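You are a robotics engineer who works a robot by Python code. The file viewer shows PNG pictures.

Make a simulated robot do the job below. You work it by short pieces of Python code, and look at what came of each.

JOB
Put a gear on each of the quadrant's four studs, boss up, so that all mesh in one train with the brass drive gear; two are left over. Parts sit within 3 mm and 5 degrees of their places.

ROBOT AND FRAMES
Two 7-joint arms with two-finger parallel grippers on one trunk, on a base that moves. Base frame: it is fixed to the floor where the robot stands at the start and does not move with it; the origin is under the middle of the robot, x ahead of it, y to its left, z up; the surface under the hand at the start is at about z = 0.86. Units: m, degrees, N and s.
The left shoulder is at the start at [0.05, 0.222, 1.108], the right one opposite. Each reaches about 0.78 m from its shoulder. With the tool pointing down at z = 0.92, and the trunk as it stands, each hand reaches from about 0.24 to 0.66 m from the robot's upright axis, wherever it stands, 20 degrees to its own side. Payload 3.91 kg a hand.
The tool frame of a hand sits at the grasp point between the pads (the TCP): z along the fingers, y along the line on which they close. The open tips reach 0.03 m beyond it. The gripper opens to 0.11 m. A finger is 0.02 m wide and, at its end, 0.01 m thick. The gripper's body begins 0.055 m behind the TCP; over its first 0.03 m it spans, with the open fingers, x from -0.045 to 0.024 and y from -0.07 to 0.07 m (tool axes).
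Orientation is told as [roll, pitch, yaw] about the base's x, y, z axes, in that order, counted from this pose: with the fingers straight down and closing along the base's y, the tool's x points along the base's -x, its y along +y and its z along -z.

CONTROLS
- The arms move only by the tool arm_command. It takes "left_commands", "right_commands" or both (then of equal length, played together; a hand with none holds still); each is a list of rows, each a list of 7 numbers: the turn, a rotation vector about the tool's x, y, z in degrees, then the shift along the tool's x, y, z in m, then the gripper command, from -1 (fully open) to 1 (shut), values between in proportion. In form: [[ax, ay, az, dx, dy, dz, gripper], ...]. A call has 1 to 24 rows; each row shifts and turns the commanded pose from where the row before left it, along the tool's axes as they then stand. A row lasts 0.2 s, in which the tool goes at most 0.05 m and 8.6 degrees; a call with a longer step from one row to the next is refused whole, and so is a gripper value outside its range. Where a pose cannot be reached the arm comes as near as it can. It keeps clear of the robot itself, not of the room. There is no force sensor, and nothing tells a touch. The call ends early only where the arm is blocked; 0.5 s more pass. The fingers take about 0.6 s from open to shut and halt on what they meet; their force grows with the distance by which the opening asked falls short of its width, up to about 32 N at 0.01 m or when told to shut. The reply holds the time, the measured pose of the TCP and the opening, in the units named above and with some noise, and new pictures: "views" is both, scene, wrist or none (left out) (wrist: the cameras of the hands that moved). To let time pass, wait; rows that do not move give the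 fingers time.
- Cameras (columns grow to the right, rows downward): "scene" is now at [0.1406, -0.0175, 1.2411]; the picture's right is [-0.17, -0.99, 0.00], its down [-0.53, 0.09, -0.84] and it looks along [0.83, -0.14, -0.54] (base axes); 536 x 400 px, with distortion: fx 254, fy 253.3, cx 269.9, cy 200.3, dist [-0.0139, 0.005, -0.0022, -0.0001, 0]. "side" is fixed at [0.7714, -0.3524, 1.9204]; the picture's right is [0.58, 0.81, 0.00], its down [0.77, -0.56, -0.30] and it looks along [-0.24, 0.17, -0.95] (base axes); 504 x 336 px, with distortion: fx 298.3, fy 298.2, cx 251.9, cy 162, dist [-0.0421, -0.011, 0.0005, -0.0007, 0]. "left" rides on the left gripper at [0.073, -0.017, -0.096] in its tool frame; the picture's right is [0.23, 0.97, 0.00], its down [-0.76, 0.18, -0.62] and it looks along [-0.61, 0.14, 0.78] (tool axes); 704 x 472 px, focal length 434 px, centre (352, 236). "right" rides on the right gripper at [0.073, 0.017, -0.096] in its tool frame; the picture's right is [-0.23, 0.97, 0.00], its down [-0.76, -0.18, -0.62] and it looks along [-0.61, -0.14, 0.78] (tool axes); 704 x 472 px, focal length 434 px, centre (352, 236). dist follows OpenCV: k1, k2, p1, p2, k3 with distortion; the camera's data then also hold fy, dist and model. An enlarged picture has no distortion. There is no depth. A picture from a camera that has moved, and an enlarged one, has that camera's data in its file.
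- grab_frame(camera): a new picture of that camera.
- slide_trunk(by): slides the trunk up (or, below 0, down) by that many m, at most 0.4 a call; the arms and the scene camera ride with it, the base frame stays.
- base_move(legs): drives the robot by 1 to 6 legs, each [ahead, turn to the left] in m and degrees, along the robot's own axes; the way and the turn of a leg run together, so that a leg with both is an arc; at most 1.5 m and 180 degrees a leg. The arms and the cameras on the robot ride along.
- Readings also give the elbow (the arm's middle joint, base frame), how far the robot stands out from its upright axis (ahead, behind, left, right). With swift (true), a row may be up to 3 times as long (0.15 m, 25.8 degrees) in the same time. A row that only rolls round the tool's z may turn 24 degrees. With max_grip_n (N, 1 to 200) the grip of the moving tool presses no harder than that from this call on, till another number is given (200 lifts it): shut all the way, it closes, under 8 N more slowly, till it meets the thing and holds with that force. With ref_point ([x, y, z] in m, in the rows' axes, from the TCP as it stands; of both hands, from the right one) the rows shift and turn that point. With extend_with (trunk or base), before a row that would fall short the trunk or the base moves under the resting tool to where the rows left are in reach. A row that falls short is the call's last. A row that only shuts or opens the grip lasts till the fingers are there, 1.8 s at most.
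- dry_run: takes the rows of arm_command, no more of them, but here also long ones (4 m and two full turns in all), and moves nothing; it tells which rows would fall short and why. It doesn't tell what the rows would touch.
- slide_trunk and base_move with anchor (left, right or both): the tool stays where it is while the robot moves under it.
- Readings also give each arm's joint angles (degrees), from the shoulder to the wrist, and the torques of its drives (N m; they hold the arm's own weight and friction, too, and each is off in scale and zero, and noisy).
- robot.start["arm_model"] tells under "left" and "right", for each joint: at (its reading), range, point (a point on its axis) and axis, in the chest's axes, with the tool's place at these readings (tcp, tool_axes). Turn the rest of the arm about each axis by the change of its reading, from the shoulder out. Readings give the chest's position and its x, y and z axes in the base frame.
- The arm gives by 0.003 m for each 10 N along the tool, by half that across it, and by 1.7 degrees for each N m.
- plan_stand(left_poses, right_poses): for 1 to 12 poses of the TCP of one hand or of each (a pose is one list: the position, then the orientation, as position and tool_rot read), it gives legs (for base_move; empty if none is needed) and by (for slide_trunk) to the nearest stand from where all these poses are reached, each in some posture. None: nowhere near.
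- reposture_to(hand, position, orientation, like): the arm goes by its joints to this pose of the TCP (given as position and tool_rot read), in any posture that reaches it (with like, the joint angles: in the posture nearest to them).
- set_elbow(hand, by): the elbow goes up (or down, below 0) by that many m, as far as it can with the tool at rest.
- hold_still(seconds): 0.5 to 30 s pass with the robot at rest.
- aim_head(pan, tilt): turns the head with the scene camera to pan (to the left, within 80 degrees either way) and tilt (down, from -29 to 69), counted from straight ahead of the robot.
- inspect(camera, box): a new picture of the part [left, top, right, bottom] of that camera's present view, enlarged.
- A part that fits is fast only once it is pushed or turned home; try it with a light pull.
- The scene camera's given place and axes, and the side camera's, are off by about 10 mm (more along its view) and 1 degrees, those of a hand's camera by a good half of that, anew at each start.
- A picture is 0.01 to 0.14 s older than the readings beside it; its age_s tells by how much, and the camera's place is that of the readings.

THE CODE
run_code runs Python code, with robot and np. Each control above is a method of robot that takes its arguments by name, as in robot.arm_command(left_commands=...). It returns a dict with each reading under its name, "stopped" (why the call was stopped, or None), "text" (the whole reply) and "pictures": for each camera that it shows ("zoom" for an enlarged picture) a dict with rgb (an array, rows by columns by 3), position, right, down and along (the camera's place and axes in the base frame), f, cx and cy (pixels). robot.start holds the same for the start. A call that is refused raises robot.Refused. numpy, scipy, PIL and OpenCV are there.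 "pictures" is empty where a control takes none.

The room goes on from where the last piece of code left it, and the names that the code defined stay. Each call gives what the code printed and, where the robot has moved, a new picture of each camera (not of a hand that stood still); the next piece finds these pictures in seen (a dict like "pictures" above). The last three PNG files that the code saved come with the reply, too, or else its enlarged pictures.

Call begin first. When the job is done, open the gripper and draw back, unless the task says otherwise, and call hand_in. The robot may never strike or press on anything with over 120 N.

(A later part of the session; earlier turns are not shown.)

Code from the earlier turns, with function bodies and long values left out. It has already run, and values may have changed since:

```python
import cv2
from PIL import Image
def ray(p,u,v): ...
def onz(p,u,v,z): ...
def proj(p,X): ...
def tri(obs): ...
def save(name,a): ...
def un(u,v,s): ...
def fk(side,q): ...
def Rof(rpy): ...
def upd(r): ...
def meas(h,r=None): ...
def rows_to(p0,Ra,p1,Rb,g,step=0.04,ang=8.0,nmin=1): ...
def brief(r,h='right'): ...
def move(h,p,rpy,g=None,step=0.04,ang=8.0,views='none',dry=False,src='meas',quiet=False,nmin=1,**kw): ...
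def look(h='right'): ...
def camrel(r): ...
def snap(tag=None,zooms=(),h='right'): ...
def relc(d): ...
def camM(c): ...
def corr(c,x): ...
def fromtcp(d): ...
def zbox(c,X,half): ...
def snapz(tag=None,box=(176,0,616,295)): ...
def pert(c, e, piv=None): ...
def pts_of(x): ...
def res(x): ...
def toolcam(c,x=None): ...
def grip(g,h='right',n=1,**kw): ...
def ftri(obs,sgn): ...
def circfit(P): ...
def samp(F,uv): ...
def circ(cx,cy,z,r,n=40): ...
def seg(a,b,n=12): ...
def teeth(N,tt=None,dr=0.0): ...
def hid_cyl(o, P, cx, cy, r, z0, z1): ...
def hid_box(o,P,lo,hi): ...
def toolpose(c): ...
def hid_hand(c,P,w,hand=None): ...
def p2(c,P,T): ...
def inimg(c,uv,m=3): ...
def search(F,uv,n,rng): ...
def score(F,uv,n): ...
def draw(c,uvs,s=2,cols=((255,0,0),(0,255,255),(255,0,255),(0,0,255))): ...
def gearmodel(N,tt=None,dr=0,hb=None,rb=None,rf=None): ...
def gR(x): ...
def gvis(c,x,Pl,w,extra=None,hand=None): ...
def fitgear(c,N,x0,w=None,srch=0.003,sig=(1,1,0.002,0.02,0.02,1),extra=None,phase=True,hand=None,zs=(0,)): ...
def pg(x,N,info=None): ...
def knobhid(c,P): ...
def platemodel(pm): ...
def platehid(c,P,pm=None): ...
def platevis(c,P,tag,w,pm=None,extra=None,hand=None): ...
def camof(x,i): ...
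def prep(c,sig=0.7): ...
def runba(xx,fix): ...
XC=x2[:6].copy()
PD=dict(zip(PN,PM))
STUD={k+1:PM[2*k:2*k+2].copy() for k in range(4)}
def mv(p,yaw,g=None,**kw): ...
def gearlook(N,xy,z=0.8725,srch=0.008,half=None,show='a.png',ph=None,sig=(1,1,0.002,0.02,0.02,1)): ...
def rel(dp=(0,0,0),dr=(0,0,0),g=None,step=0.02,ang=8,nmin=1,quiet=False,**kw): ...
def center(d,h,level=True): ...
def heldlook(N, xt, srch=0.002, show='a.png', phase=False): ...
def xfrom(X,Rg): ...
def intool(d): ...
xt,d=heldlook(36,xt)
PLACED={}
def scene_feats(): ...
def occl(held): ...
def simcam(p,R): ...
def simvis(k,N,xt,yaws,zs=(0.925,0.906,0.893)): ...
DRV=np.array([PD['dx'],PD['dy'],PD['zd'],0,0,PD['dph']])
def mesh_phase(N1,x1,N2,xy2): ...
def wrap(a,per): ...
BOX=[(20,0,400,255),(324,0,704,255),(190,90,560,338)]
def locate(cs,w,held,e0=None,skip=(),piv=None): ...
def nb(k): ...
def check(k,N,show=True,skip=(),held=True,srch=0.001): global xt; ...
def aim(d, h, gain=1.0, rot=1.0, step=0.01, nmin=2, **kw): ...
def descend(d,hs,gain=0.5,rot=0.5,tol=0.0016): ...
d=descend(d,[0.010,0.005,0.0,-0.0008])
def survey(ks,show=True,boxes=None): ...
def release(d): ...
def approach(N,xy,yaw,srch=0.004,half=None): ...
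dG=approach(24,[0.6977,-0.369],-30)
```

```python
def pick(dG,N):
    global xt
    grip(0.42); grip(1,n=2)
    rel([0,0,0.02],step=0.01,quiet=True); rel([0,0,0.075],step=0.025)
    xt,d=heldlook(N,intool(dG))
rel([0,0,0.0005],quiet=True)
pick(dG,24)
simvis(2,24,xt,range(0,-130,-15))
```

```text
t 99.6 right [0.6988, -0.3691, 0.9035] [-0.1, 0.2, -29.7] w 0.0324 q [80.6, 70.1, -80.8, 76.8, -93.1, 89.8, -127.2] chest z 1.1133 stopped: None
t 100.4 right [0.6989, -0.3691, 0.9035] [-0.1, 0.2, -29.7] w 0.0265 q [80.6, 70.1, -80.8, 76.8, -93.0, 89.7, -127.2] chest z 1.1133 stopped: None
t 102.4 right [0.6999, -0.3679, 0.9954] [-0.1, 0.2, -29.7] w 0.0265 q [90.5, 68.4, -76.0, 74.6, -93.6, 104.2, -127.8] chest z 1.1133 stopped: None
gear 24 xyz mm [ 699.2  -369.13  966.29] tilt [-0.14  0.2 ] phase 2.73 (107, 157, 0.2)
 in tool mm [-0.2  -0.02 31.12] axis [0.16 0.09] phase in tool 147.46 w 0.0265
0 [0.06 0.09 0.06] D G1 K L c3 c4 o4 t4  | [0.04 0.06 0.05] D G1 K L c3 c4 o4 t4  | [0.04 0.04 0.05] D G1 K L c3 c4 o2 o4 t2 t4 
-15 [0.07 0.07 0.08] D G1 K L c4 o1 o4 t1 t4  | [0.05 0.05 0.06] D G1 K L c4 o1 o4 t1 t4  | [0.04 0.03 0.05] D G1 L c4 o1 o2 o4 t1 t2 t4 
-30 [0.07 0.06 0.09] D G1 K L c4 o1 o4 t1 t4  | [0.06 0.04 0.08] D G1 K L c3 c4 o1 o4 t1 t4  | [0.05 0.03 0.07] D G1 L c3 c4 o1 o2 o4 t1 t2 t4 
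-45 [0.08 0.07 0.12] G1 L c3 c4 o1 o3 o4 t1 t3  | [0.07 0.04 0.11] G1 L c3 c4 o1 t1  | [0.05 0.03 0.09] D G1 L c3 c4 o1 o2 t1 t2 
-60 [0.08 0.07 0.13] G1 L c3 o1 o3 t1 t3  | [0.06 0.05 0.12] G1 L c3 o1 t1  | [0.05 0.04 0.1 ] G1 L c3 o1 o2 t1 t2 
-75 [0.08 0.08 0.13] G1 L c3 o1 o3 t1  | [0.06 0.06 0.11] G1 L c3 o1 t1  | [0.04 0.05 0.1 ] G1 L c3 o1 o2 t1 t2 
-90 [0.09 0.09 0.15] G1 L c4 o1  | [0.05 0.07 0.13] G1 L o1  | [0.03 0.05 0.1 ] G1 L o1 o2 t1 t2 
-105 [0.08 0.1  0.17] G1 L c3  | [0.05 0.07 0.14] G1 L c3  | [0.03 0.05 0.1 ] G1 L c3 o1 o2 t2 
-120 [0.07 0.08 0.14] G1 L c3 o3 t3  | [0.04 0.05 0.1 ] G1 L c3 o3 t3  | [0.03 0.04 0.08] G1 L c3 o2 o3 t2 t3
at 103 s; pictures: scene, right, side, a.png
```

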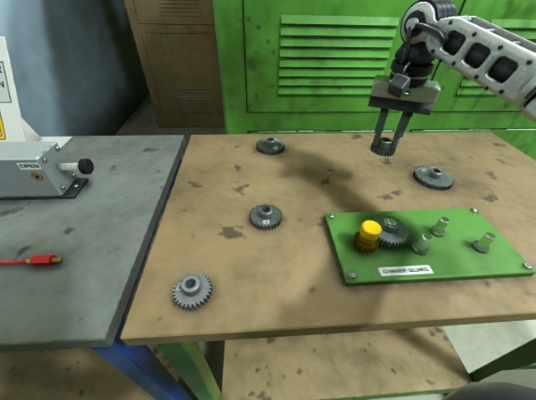

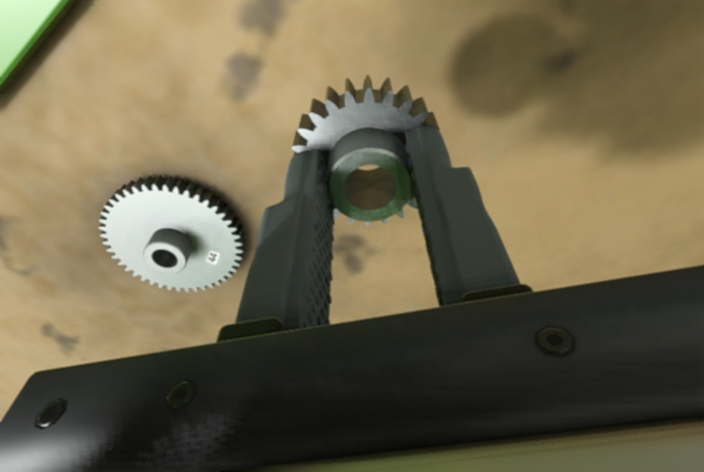

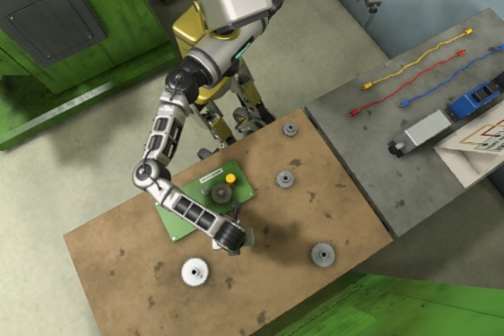

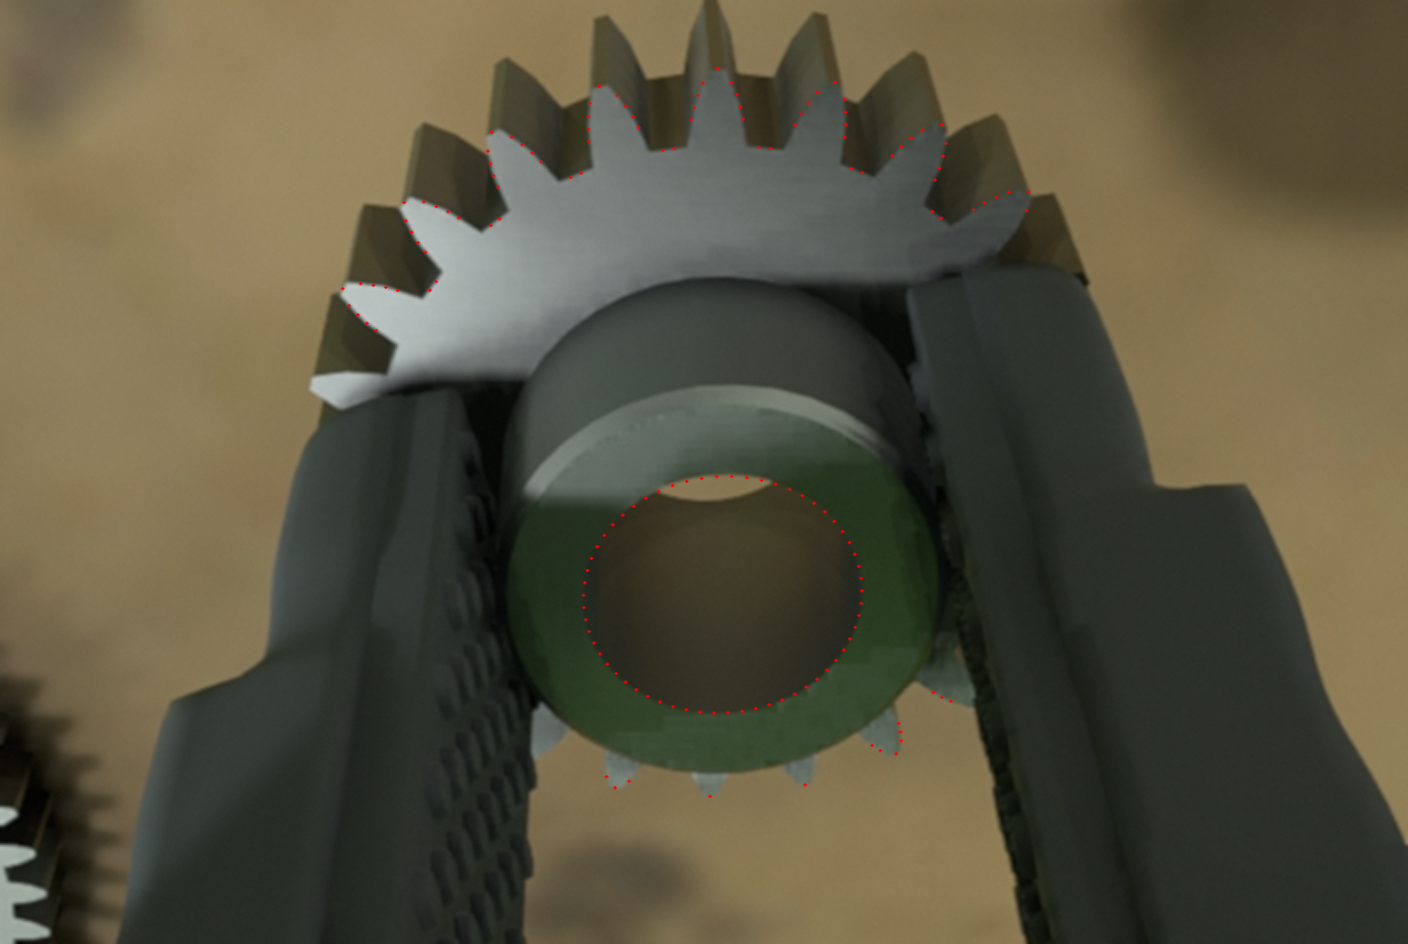

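```python
def hover(k,N,yaw,via=None):
    if via is not None: mv(via,yaw,step=0.03,quiet=True)
    mv([*STUD[k],0.995],yaw,step=0.03)
    d=check(k,N)
    for h in (0.052,0.047,0.04,0.033):
        aim(d,h); d=check(k,N)
        if np.linalg.norm(d['bot'][:2]-STUD[k])>0.0015 and h<0.05: print('off'); break
    return d
d=hover(2,24,-15)
```

```text
t 104.8 right [0.4898, -0.3574, 0.9933] [-0.4, 0.2, -14.8] w 0.0265 q [87.7, 103.5, -71.4, 128.0, -79.4, 102.8, -122.9] chest z 1.109 stopped: None
  bottom err mm [ 1.4  -0.68] above seat 71.16 (stud top 30.1) tilt [-0.07  0.41] phase err 1.69 | in tool [-0.24 -0.01 31.19] ax [-0.09 -0.1 ] | loc e [ 0.6 -0.1  0.4] sd [0.1  0.11 0.09] n 555 mad 0.18 gear 91 0.18 | tool-cmd [ 1.4 -0.5 -1.3]
corr mm [ -1.7    0.63 -19.16] deg [ 0.07 -0.41 -1.69]
  bottom err mm [-0.76  0.87] above seat 51.22 (stud top 30.1) tilt [ 0.22 -0.24] phase err -0.28 | in tool [-0.26 -0.02 31.18] ax [-0.08 -0.04] | loc e [ 0.5  1.1 -0.3] sd [0.08 0.09 0.08] n 507 mad 0.26 gear 90 0.21 | tool-cmd [ 0.5  0.2 -2.1]
corr mm [ 0.94 -0.71 -4.22] deg [-0.22  0.24  0.28]
  bottom err mm [0.26 0.01] above seat 47.30 (stud top 30.1) tilt [-0.21 -0.23] phase err 0.27 | in tool [-0.25 -0.01 31.19] ax [-0.08 -0.1 ] | loc e [-0.1 -0.3 -0.3] sd [0.08 0.09 0.09] n 499 mad 0.28 gear 111 0.20 | tool-cmd [ 0.6  0.4 -1.8]
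corr mm [-0.08 -0.16 -7.3 ] deg [ 0.21  0.23 -0.27]
  bottom err mm [ 0.47 -0.16] above seat 41.25 (stud top 30.1) tilt [-0.12  0.33] phase err -0.26 | in tool [-0.24 -0.01 31.18] ax [-0.12 -0.06] | loc e [ 0.1  0.4 -0.7] sd [0.07 0.08 0.09] n 490 mad 0.29 gear 95 0.19 | tool-cmd [ 1.3  0.3 -0.5]
corr mm [-0.72  0.07 -8.25] deg [ 0.12 -0.33  0.26]
  bottom err mm [-0.25 -0.09] above seat 32.45 (stud top 30.1) tilt [ 0.11 -0.28] phase err 0.19 | in tool [-0.28 -0.03 31.21] ax [-0.03  0.06] | loc e [-0.4  1.  -0.7] sd [0.06 0.07 0.07] n 487 mad 0.34 gear 97 0.22 | tool-cmd [ 0.8  0.1 -1. ]
at 110 s; pictures: scene, right, side, a.png
```

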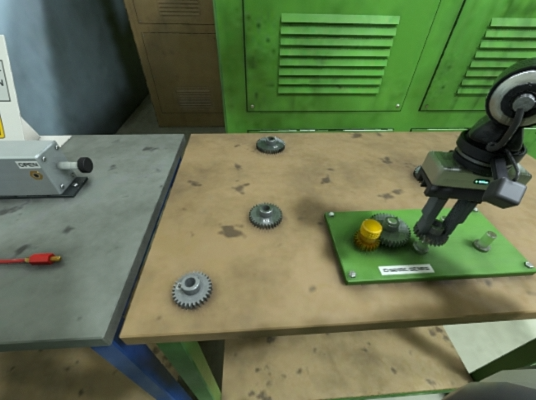

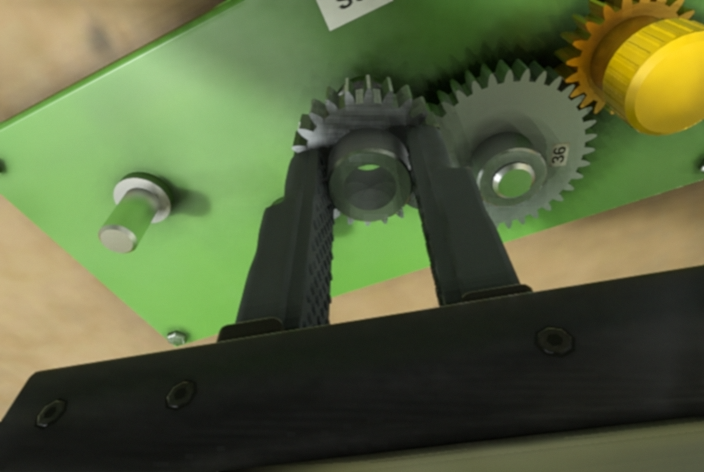

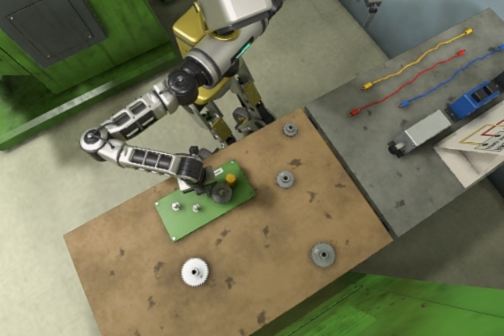

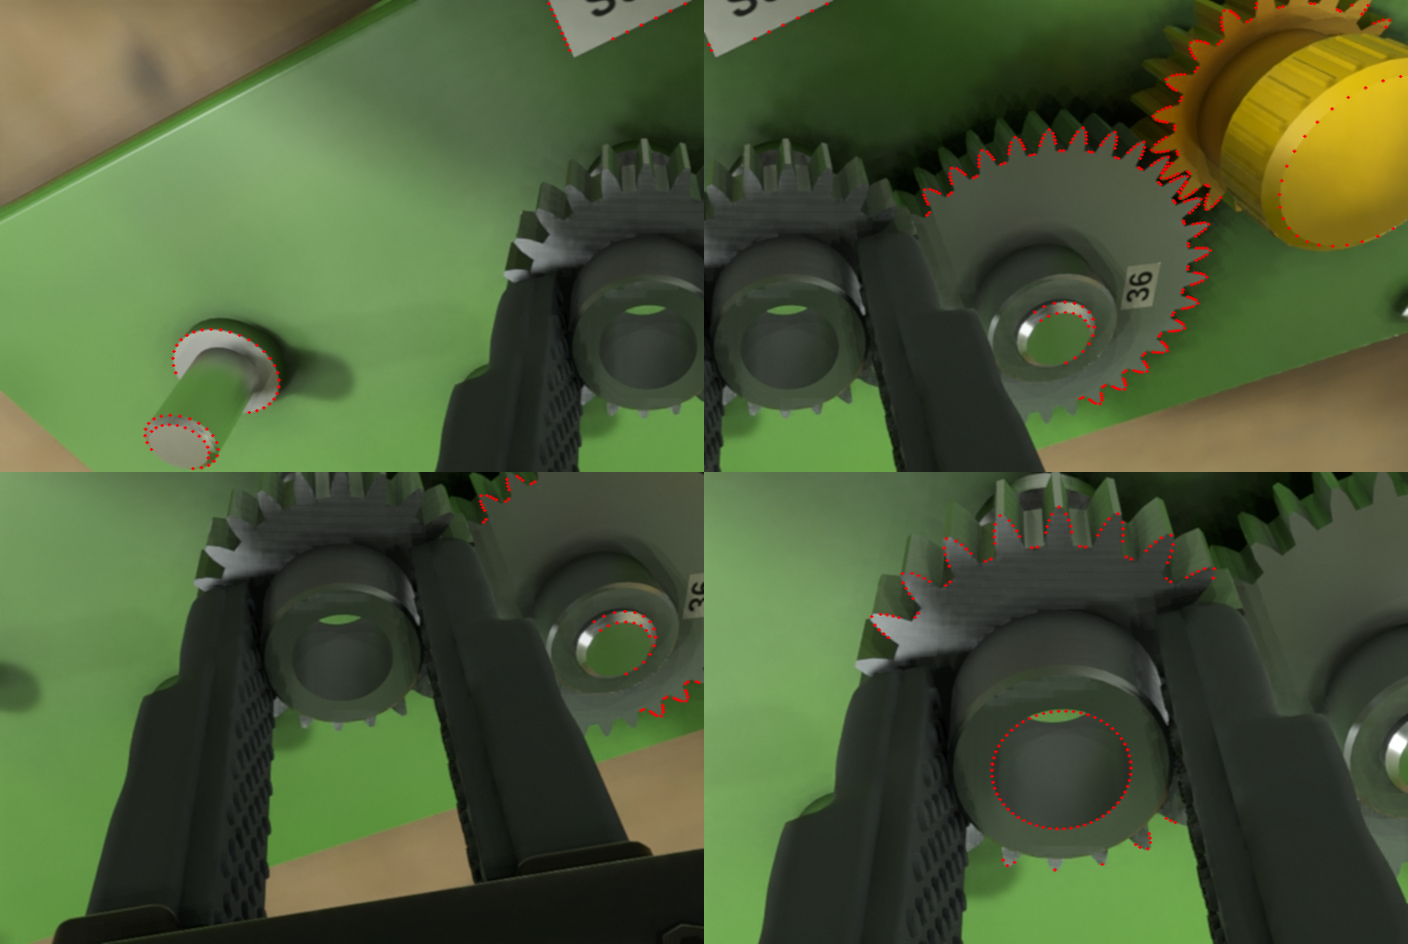

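```python
d=descend(d,[0.028,0.024,0.019,0.014,0.010,0.005,0.001,-0.0003])
```

```text
corr mm [ 0.18  0.07 -4.45] deg [-0.06  0.14 -0.1 ]
  bottom err mm [ 0.21 -0.08] above seat 27.92 (stud top 30.1) tilt [ 0.13 -0.28] phase err 0.23 | in tool [-0.28 -0.01 31.25] ax [-0.04  0.08] | loc e [ 0.2 -0.5  0.1] sd [0.06 0.06 0.07] n 491 mad 0.35 gear 93 0.22 | tool-cmd [ 1.1 -0.  -1.1]
corr mm [-0.05  0.06 -3.92] deg [-0.06  0.14 -0.11]
  bottom err mm [ 0.04 -0.21] above seat 23.08 (stud top 30.1) tilt [-0.53 -0.27] phase err -0.30 | in tool [-0.29 -0.02 31.29] ax [0.14 0.23] | loc e [ 0.3  1.4 -0.8] sd [0.06 0.06 0.07] n 488 mad 0.38 gear 111 0.26 | tool-cmd [ 1.   0.2 -2. ]
corr mm [ 0.03  0.   -4.08] deg [0.27 0.13 0.15]
  bottom err mm [ 0.06 -0.09] above seat 18.90 (stud top 30.1) tilt [0.16 0.12] phase err -0.27 | in tool [-0.26 -0.03 31.2 ] ax [0.13 0.14] | loc e [ 0.7 -0.1  0.2] sd [0.05 0.05 0.07] n 502 mad 0.40 gear 110 0.27 | tool-cmd [ 1.4 -0.2 -2.2]
corr mm [-0.05  0.08 -4.9 ] deg [-0.08 -0.06  0.14]
  bottom err mm [-0.43  0.16] above seat 15.19 (stud top 30.1) tilt [0.23 0.05] phase err 0.26 | in tool [-0.26 -0.02 31.24] ax [0.07 0.1 ] | loc e [-0.8 -0.4 -0.4] sd [0.05 0.05 0.07] n 513 mad 0.46 gear 110 0.23 | tool-cmd [ 0.8 -0.  -0.9]
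corr mm [ 0.21 -0.04 -5.19] deg [-0.11 -0.02 -0.13]
  bottom err mm [-0.3  -0.09] above seat 9.51 (stud top 30.1) tilt [-0.03  0.2 ] phase err 0.30 | in tool [-0.28 -0.02 31.25] ax [ 0.03 -0.1 ] | loc e [ 0.1  0.9 -0.2] sd [0.05 0.04 0.07] n 481 mad 0.50 gear 106 0.19 | tool-cmd [ 0.9  0.1 -1.4]
corr mm [ 0.11  0.04 -4.51] deg [ 0.02 -0.1  -0.15]
  bottom err mm [ 0.17 -0.14] above seat 5.08 (stud top 30.1) tilt [-0.22 -0.35] phase err -0.12 | in tool [-0.33 -0.04 31.33] ax [0.28 0.02] | loc e [1.1 0.6 0.5] sd [0.05 0.04 0.07] n 443 mad 0.50 gear 126 0.29 | tool-cmd [ 0.9  0.1 -1.2]
corr mm [-0.02  0.03 -4.08] deg [0.11 0.17 0.06]
  bottom err mm [-0.16 -0.01] above seat 1.46 (stud top 30.1) tilt [0.29 0.13] phase err -0.10 | in tool [-0.13 -0.02 31.01] ax [-0.35 -0.29] | loc e [-0.5  0.2 -1. ] sd [0.04 0.03 0.06] n 500 mad 0.52 gear 126 0.34 | tool-cmd [ 0.8 -0.  -1.1]
corr mm [ 0.06  0.06 -1.76] deg [-0.14 -0.06  0.05]
  bottom err mm [ 0.07 -0.14] above seat 0.38 (stud top 30.1) tilt [-0.21 -0.11] phase err -0.12 | in tool [-0.25 -0.01 31.2 ] ax [0.04 0.16] | loc e [-0.4  0.1  0.3] sd [0.04 0.03 0.06] n 490 mad 0.53 gear 122 0.26 | tool-cmd [ 0.8 -0.1 -0.2]
at 120 s; pictures: scene, right, side, a.png
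```

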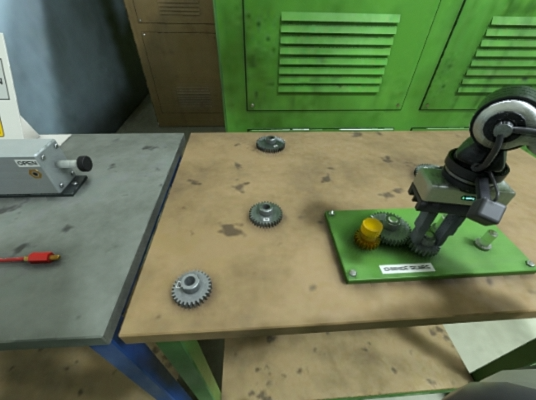

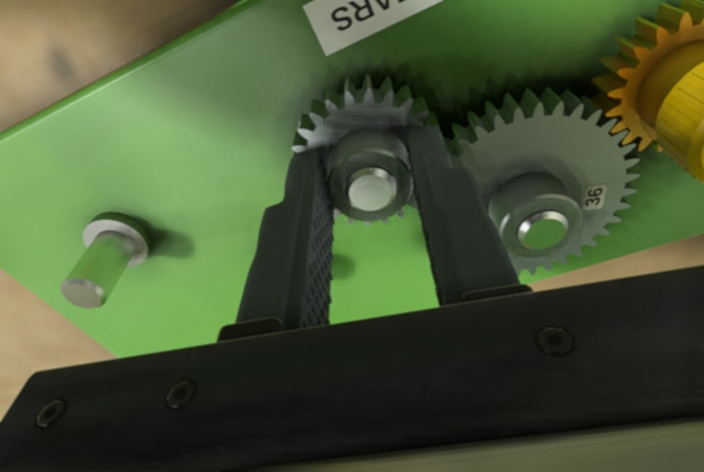

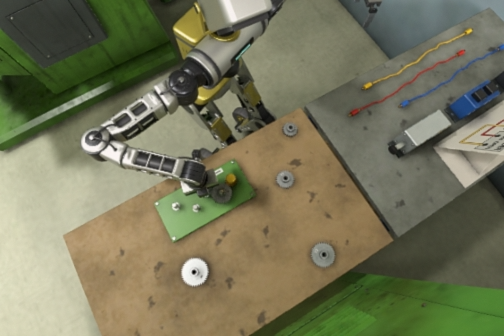

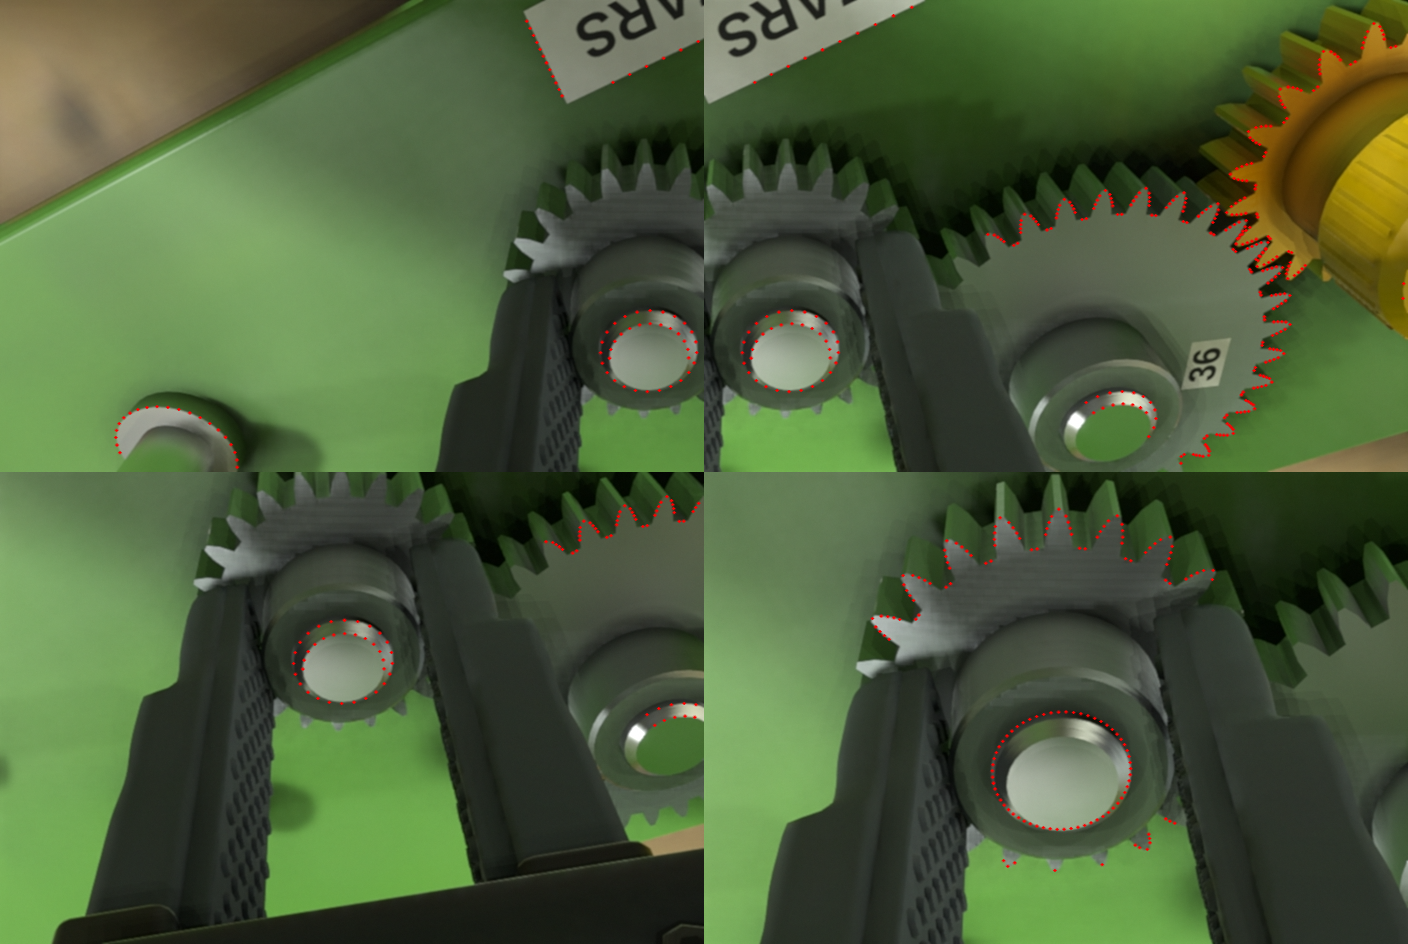

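```python
release(d)
mv([0.495,-0.338,0.985],-20,g=-1)
s_=survey([1,2])
Image.open('a.png').save('c.png')
mv([0.60,-0.45,0.995],-40,g=0.1,quiet=True)
dG=approach(44,[0.699,-0.535],-50,srch=0.008,half=140)
```

```text
t 120.9 right [0.4887, -0.3554, 0.9232] [-0.1, -0.1, -16.5] w 0.0305 q [80.5, 106.0, -80.9, 130.5, -88.1, 88.4, -122.1] chest z 1.106 stopped: None
t 121.5 right [0.4887, -0.3554, 0.9232] [-0.1, -0.1, -16.5] w 0.0403 q [80.5, 106.0, -80.9, 130.5, -88.1, 88.4, -122.1] chest z 1.106 stopped: None
t 123.5 right [0.4886, -0.356, 0.9831] [0.0, -0.2, -16.5] w 0.0403 q [84.5, 104.5, -70.4, 128.7, -80.0, 100.2, -121.5] chest z 1.106 stopped: None
t 124.3 right [0.4956, -0.3387, 0.9842] [-0.1, 0.1, -20.2] w 0.11 q [84.0, 100.3, -69.2, 128.7, -79.8, 101.0, -113.6] chest z 1.106 stopped: None
loc e [ 0.  -0.1 -0.6] sd [0.05 0.03 0.1 ] 401 0.18
stud 1 N 36: off [-0.14 -0.19] face above drive's 0.63 tilt [0.04 0.09] phase err -0.09 turned -0.00 n 396/396 0.13
stud 2 N 24: off [-0.04 -0.01] face above drive's 0.84 tilt [0.09 0.11] phase err -0.16 turned 0.03 n 260/260 0.14
gear 44 xyz mm [ 694.92 -535.08  872.44] tilt [-0.02  0.23] phase 5.09 (460, 460, 0.13)
 in tool mm [-5.76 -2.06 91.5 ] axis in tool deg [0.01 0.05] tool(cam) [ 0.6931 -0.5294  0.964 ] cmd [ 0.6939 -0.5289  0.965 ] read [ 0.6928 -0.5296  0.964 ]
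  corr mm [  1.82  -5.69 -36.51] deg [-0.03 -0.08  0.  ]
t 129.5 right [0.6943, -0.5349, 0.9267] [0.0, 0.2, -49.8] w 0.0498 q [76.0, 72.7, -65.4, 48.4, -100.5, 95.7, -139.3] chest z 1.1112 stopped: None
gear 44 xyz mm [ 696.58 -535.81  871.7 ] tilt [0.06 0.14] phase 5.21 (415, 415, 0.13)
 in tool mm [-1.02  0.58 55.2 ] axis in tool deg [0.03 0.02] tool(cam) [ 0.6956 -0.5355  0.9269] cmd [ 0.6957 -0.5346  0.9285] read [ 0.6946 -0.5347  0.9264]
  corr mm [ 0.96 -0.31 -5.21] deg [-0.07 -0.08  0.  ]
t 130.8 right [0.6968, -0.5361, 0.9219] [0.0, -0.5, -49.6] w 0.0498 q [75.1, 72.6, -65.5, 48.6, -100.5, 94.4, -139.0] chest z 1.1112 stopped: None
gear 44 xyz mm [ 696.16 -535.02  871.68] tilt [0.08 0.04] phase 5.2 (408, 408, 0.12)
 in tool mm [ 0.98 -0.08 50.16] axis in tool deg [-0.67 -0.02] tool(cam) [ 0.6965 -0.5353  0.9218] cmd [ 0.6966 -0.5349  0.9233] read [ 0.6969 -0.5356  0.9229]
  corr mm [-0.36  0.31 -8.17] deg [0.48 0.4  0.  ]
t 132.0 right [0.6967, -0.535, 0.913] [0.1, 0.2, -49.7] w 0.0498 q [74.2, 72.1, -65.6, 47.6, -99.7, 93.7, -139.5] chest z 1.1112 stopped: None
gear 44 xyz mm [ 695.39 -536.36  872.31] tilt [0.02 0.14] phase 5.07 (406, 407, 0.12)
 in tool mm [ 0.1  -0.82 41.53] axis in tool deg [0.02 0.05] tool(cam) [ 0.6962 -0.536   0.9138] cmd [ 0.6963 -0.5346  0.9151] read [ 0.6966 -0.535   0.913 ]
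  corr mm [-0.77 -0.4  -5.53] deg [-0.06 -0.05  0.  ]
t 133.2 right [0.6951, -0.5359, 0.9079] [0.0, 0.2, -49.7] w 0.0498 q [73.1, 72.3, -65.7, 47.8, -99.2, 92.8, -139.4] chest z 1.1112 stopped: None
gear 44 xyz mm [ 696.3  -534.89  870.17] tilt [0.13 0.17] phase 5.11 (397, 404, 0.12)
 in tool mm [-0.07  0.59 35.81] axis in tool deg [0.05 0.04] tool(cam) [ 0.6959 -0.5353  0.906 ] cmd [ 0.6955 -0.535   0.9096] read [ 0.6951 -0.536   0.9082]
  corr mm [ 0.39  0.44 -4.01] deg [-0.12 -0.09  0.  ]
t 134.4 right [0.696, -0.5363, 0.9049] [0.0, 0.2, -49.9] w 0.0498 q [72.8, 72.1, -65.7, 47.4, -99.1, 92.4, -139.4] chest z 1.1112 stopped: None
gear 44 xyz mm [ 696.21 -536.62  871.58] tilt [0.21 0.1 ] phase 5.11 (390, 395, 0.13)
 in tool mm [ 0.06 -0.82 32.35] axis in tool deg [0.05 0.04] tool(cam) [ 0.6969 -0.5363  0.9039] cmd [ 0.6959 -0.5345  0.9056] read [ 0.6961 -0.5361  0.9051]
at 135 s; pictures: scene, right, side, c.png, b.png, a.png
```

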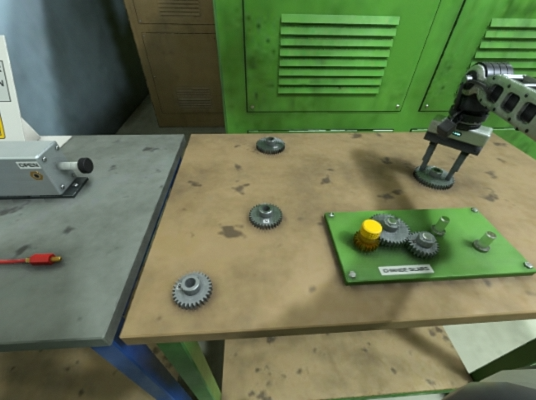

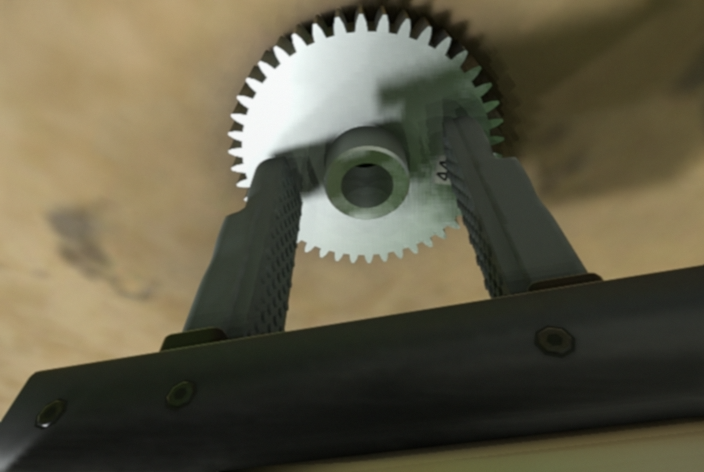

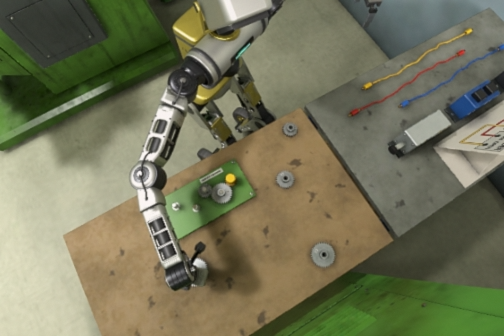

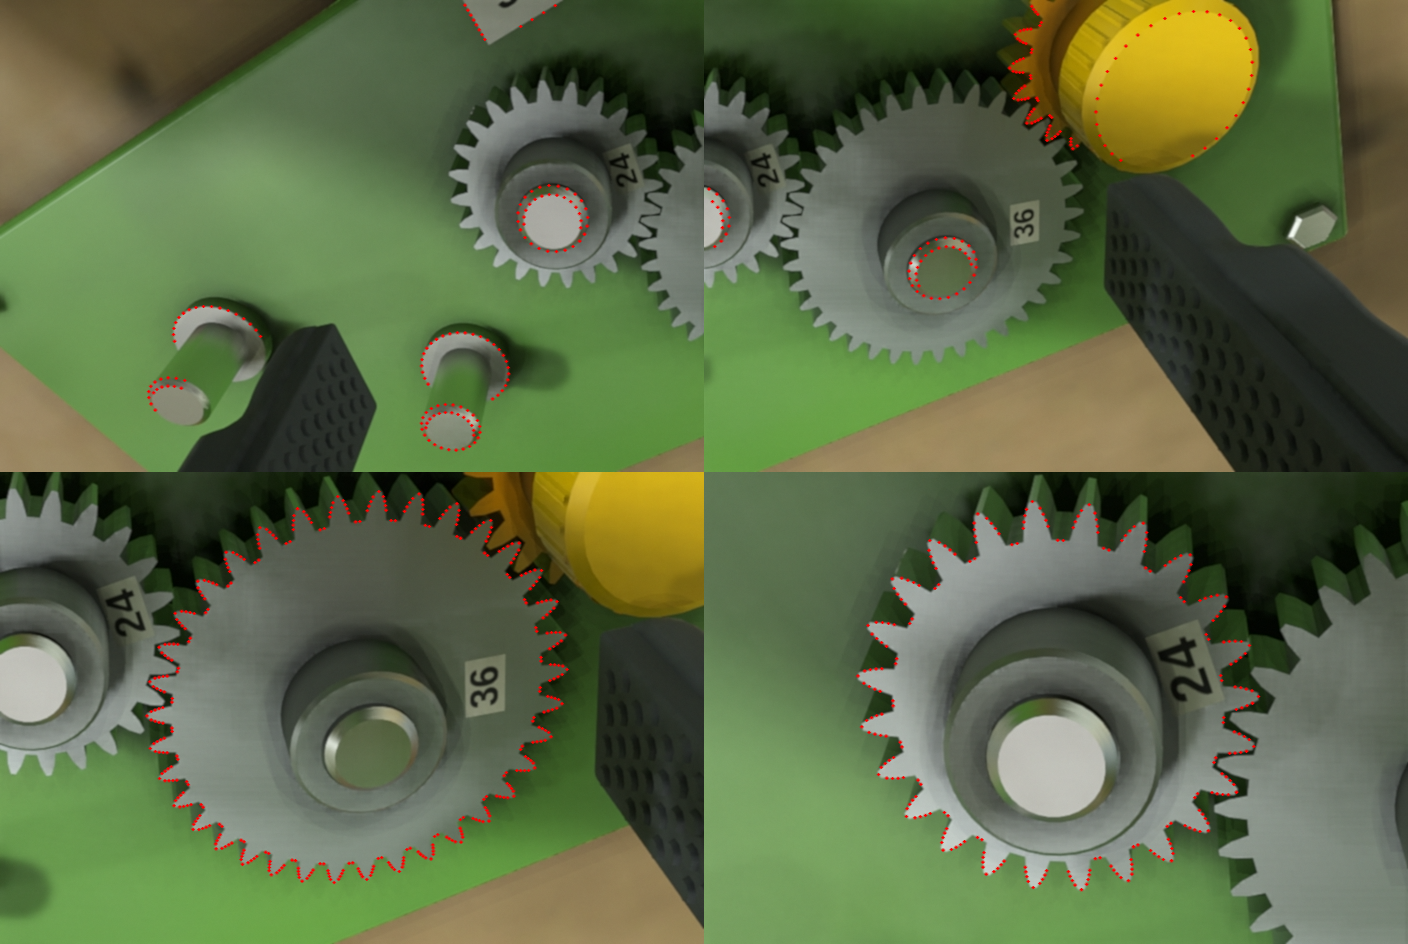

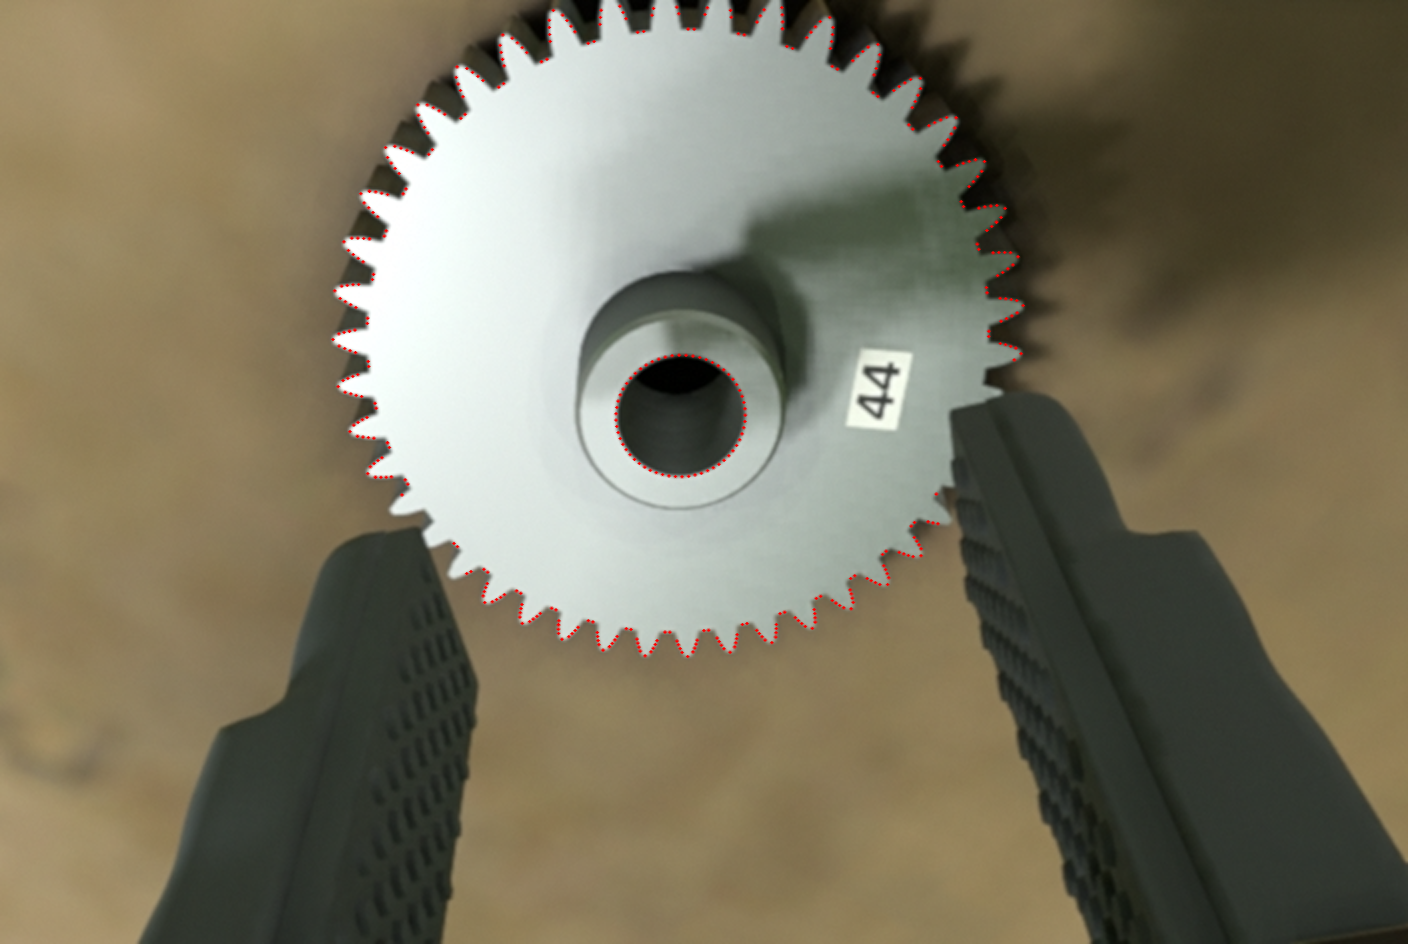

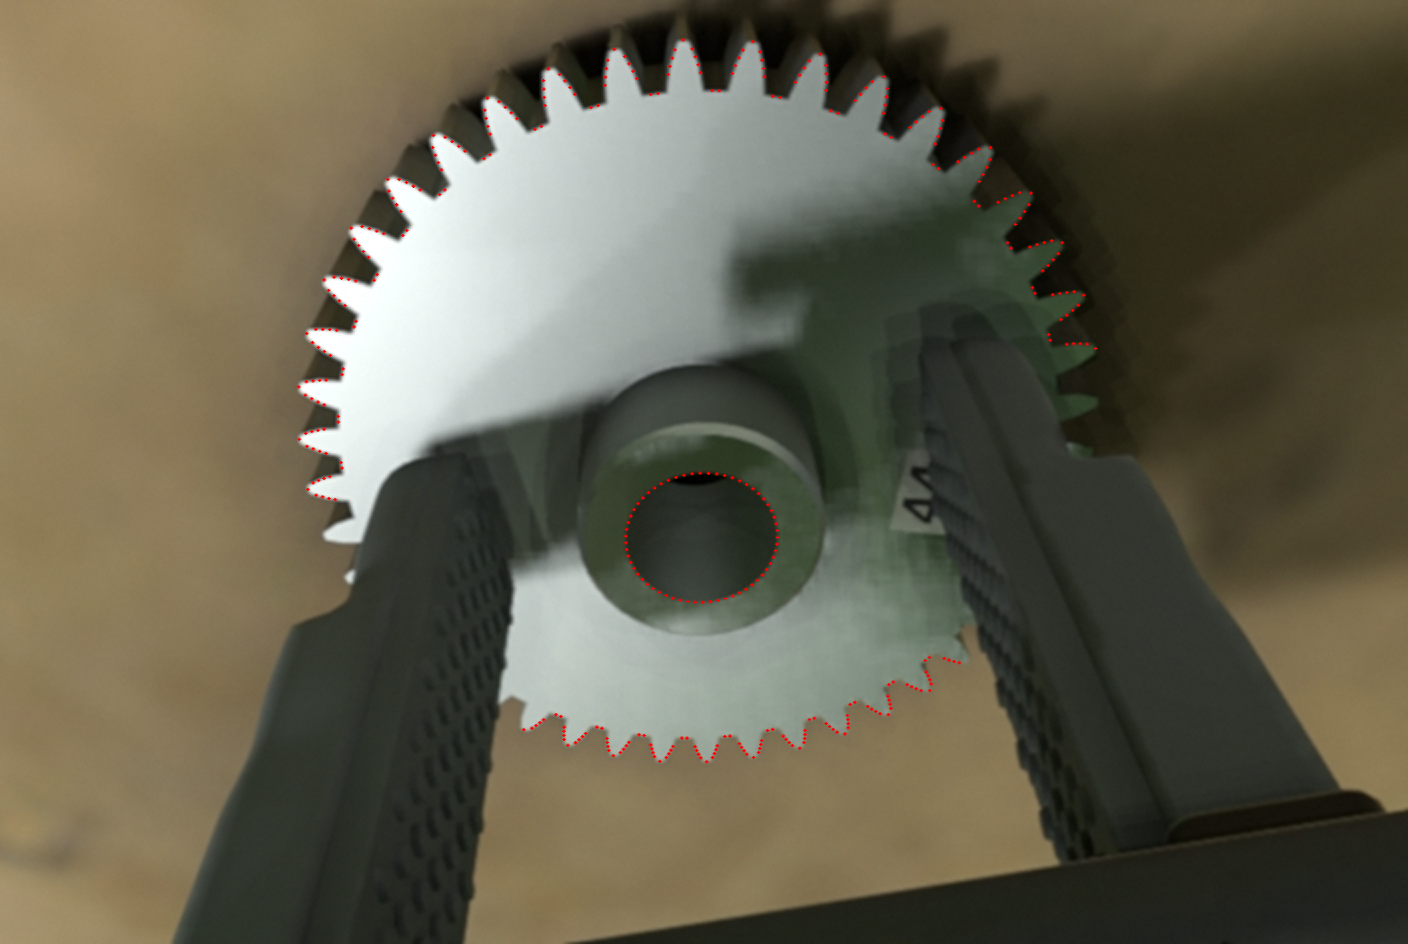

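```python
rel([-0.0003,-0.0002,-0.0005],quiet=True)
pick(dG,44)
simvis(3,44,xt,range(0,-130,-15))
```

```text
t 135.9 right [0.6966, -0.5344, 0.9032] [0.0, 0.2, -49.9] w 0.0316 q [72.5, 72.3, -65.7, 48.0, -98.8, 92.2, -139.2] chest z 1.1112 stopped: None
t 136.7 right [0.6965, -0.5347, 0.9032] [0.0, 0.2, -49.9] w 0.0262 q [72.5, 72.3, -65.7, 48.0, -98.8, 92.2, -139.2] chest z 1.1112 stopped: None
t 139.1 right [0.6956, -0.5335, 0.9979] [0.0, 0.2, -49.8] w 0.0262 q [87.4, 70.3, -63.7, 45.5, -107.8, 106.3, -141.1] chest z 1.1107 stopped: None
gear 44 xyz mm [ 697.67 -535.42  966.45] tilt [0.13 0.13] phase 5.21 (333, 379, 0.17)
 in tool mm [-0.77 -0.03 31.54] axis [0.12 0.09] phase in tool 124.97 w 0.0262
0 [0.06 0.07 0.1 ] G1 G2 c4 o1 o2 o4 t1 t2 t4  | [0.04 0.04 0.09] G1 G2 c4 o1 o2 o4 t1 t2 t4  | [0.03 0.03 0.07] G1 G2 c4 o1 o2 o3 o4 t1 t2 t3 t4 
-15 [0.06 0.08 0.1 ] G1 G2 c4 o1 o4 t1 t4  | [0.04 0.05 0.09] G1 G2 c4 o1 o4 t1 t4  | [0.04 0.03 0.07] G1 G2 c4 o2 o3 o4 t3 t4 
-30 [0.08 0.1  0.1 ] G1 G2 c4 o4 t4  | [0.05 0.06 0.09] G1 G2 c4 o4 t4  | [0.04 0.03 0.07] G1 G2 c4 o3 o4 t3 t4 
-45 [0.16 0.35 0.57] c4 o4 t4  | [0.07 0.08 0.11] G1 G2 c4 o4 t4  | [0.04 0.04 0.08] G1 G2 c4 o3 o4 t3 t4 
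-60 [0.11 0.23 0.35] G2 c4 o4 t4  | [0.08 0.15 0.31] G2 c4 o4 t4  | [0.04 0.09 0.17] G2 c4 o3 o4 t3 t4 
-75 [0.17 0.17 0.65] G2  | [0.14 0.14 0.55] G2 c4  | [0.06 0.08 0.18] G2 c4 o3 t3 
-90 [0.19 0.14 0.51] G2 o2  | [0.17 0.11 0.42] G2 o2  | [0.07 0.06 0.17] G2 L o2 o3 t2 t3 
-105 [0.12 0.08 0.31] G2 L o2 o4 t2  | [0.13 0.06 0.27] G2 L o2 t2  | [0.07 0.04 0.15] G2 L c4 o2 o3 t2 t3 
-120 [0.09 0.08 0.2 ] G1 G2 L o2 o4 t2 t4  | [0.1  0.05 0.21] G1 G2 L c4 o2 t2  | [0.07 0.03 0.13] G1 G2 L c4 o2 o3 t2 t3
at 140 s; pictures: scene, right, side, a.png
```

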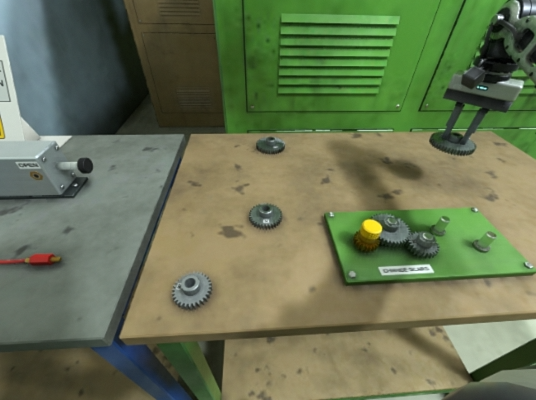

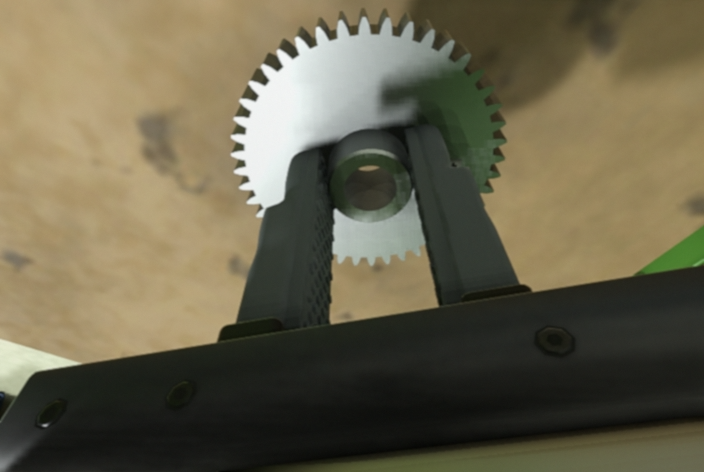

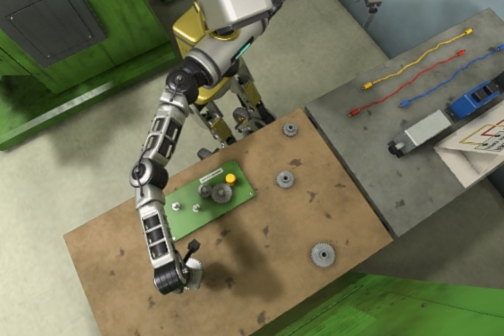

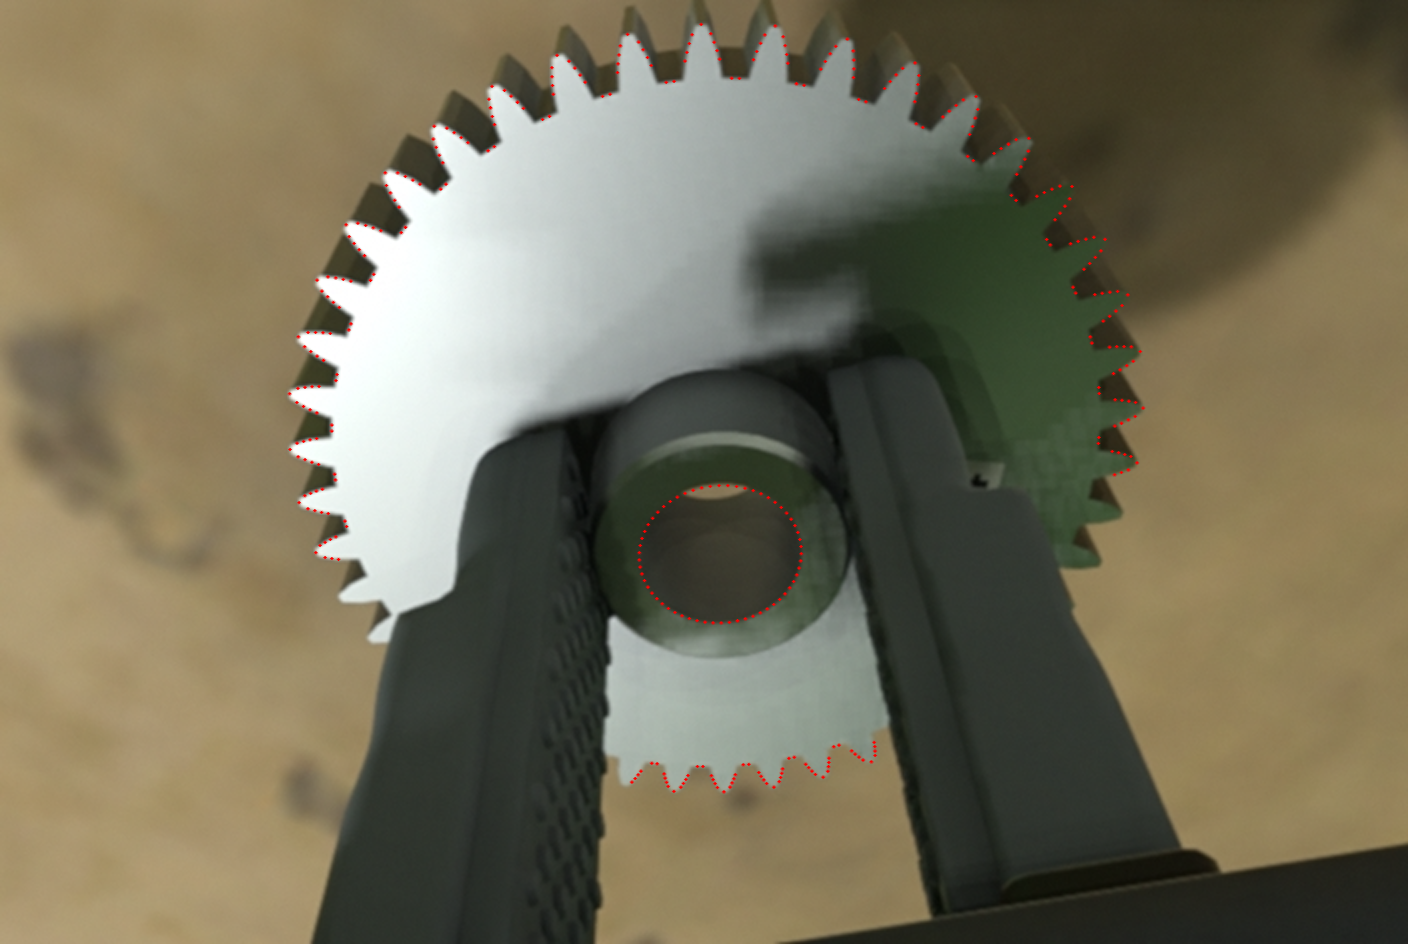

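```python
d=hover(3,44,-15)
```

```text
t 141.7 right [0.5223, -0.4139, 0.9925] [-0.2, 0.1, -15.2] w 0.0262 q [78.4, 105.0, -66.3, 115.3, -82.0, 100.1, -136.4] chest z 1.1106 stopped: None
  bottom err mm [1.87 0.87] above seat 69.11 (stud top 30.1) tilt [-0.28  0.09] phase err -1.07 | in tool [-0.86 -0.05 31.57] ax [0.03 0.06] | loc e [ 1.3  1.3 -0.3] sd [0.12 0.16 0.12] n 286 mad 0.17 gear 350 0.20 | tool-cmd [ 1.1  1.3 -2.9]
corr mm [ -1.95  -1.1  -17.11] deg [ 0.28 -0.09  1.07]
  bottom err mm [-0.36 -1.64] above seat 52.83 (stud top 30.1) tilt [0.11 0.17] phase err 0.24 | in tool [-0.83 -0.03 31.55] ax [0.02 0.02] | loc e [-0.3  0.   0.7] sd [0.08 0.12 0.11] n 343 mad 0.16 gear 356 0.18 | tool-cmd [ 0.9 -0.4 -2.1]
corr mm [ 0.23  1.73 -5.84] deg [-0.11 -0.17 -0.24]
  bottom err mm [ 0.42 -0.16] above seat 46.85 (stud top 30.1) tilt [ 0.08 -0.28] phase err 0.20 | in tool [-0.83 -0.04 31.56] ax [0.03 0.01] | loc e [-0.1  0.1 -0. ] sd [0.07 0.11 0.1 ] n 342 mad 0.17 gear 357 0.18 | tool-cmd [ 1.1 -0.6 -2.3]
corr mm [-0.2   0.22 -6.85] deg [-0.08  0.28 -0.2 ]
  bottom err mm [0.19 1.88] above seat 40.24 (stud top 30.1) tilt [ 0.14 -0.01] phase err -0.17 | in tool [-0.86 -0.05 31.6 ] ax [0.02 0.02] | loc e [-0.4 -0.1 -0.2] sd [0.06 0.1  0.09] n 333 mad 0.16 gear 351 0.18 | tool-cmd [ 1.3  1.2 -2. ]
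off
at 146 s; pictures: scene, right, side, a.png
```

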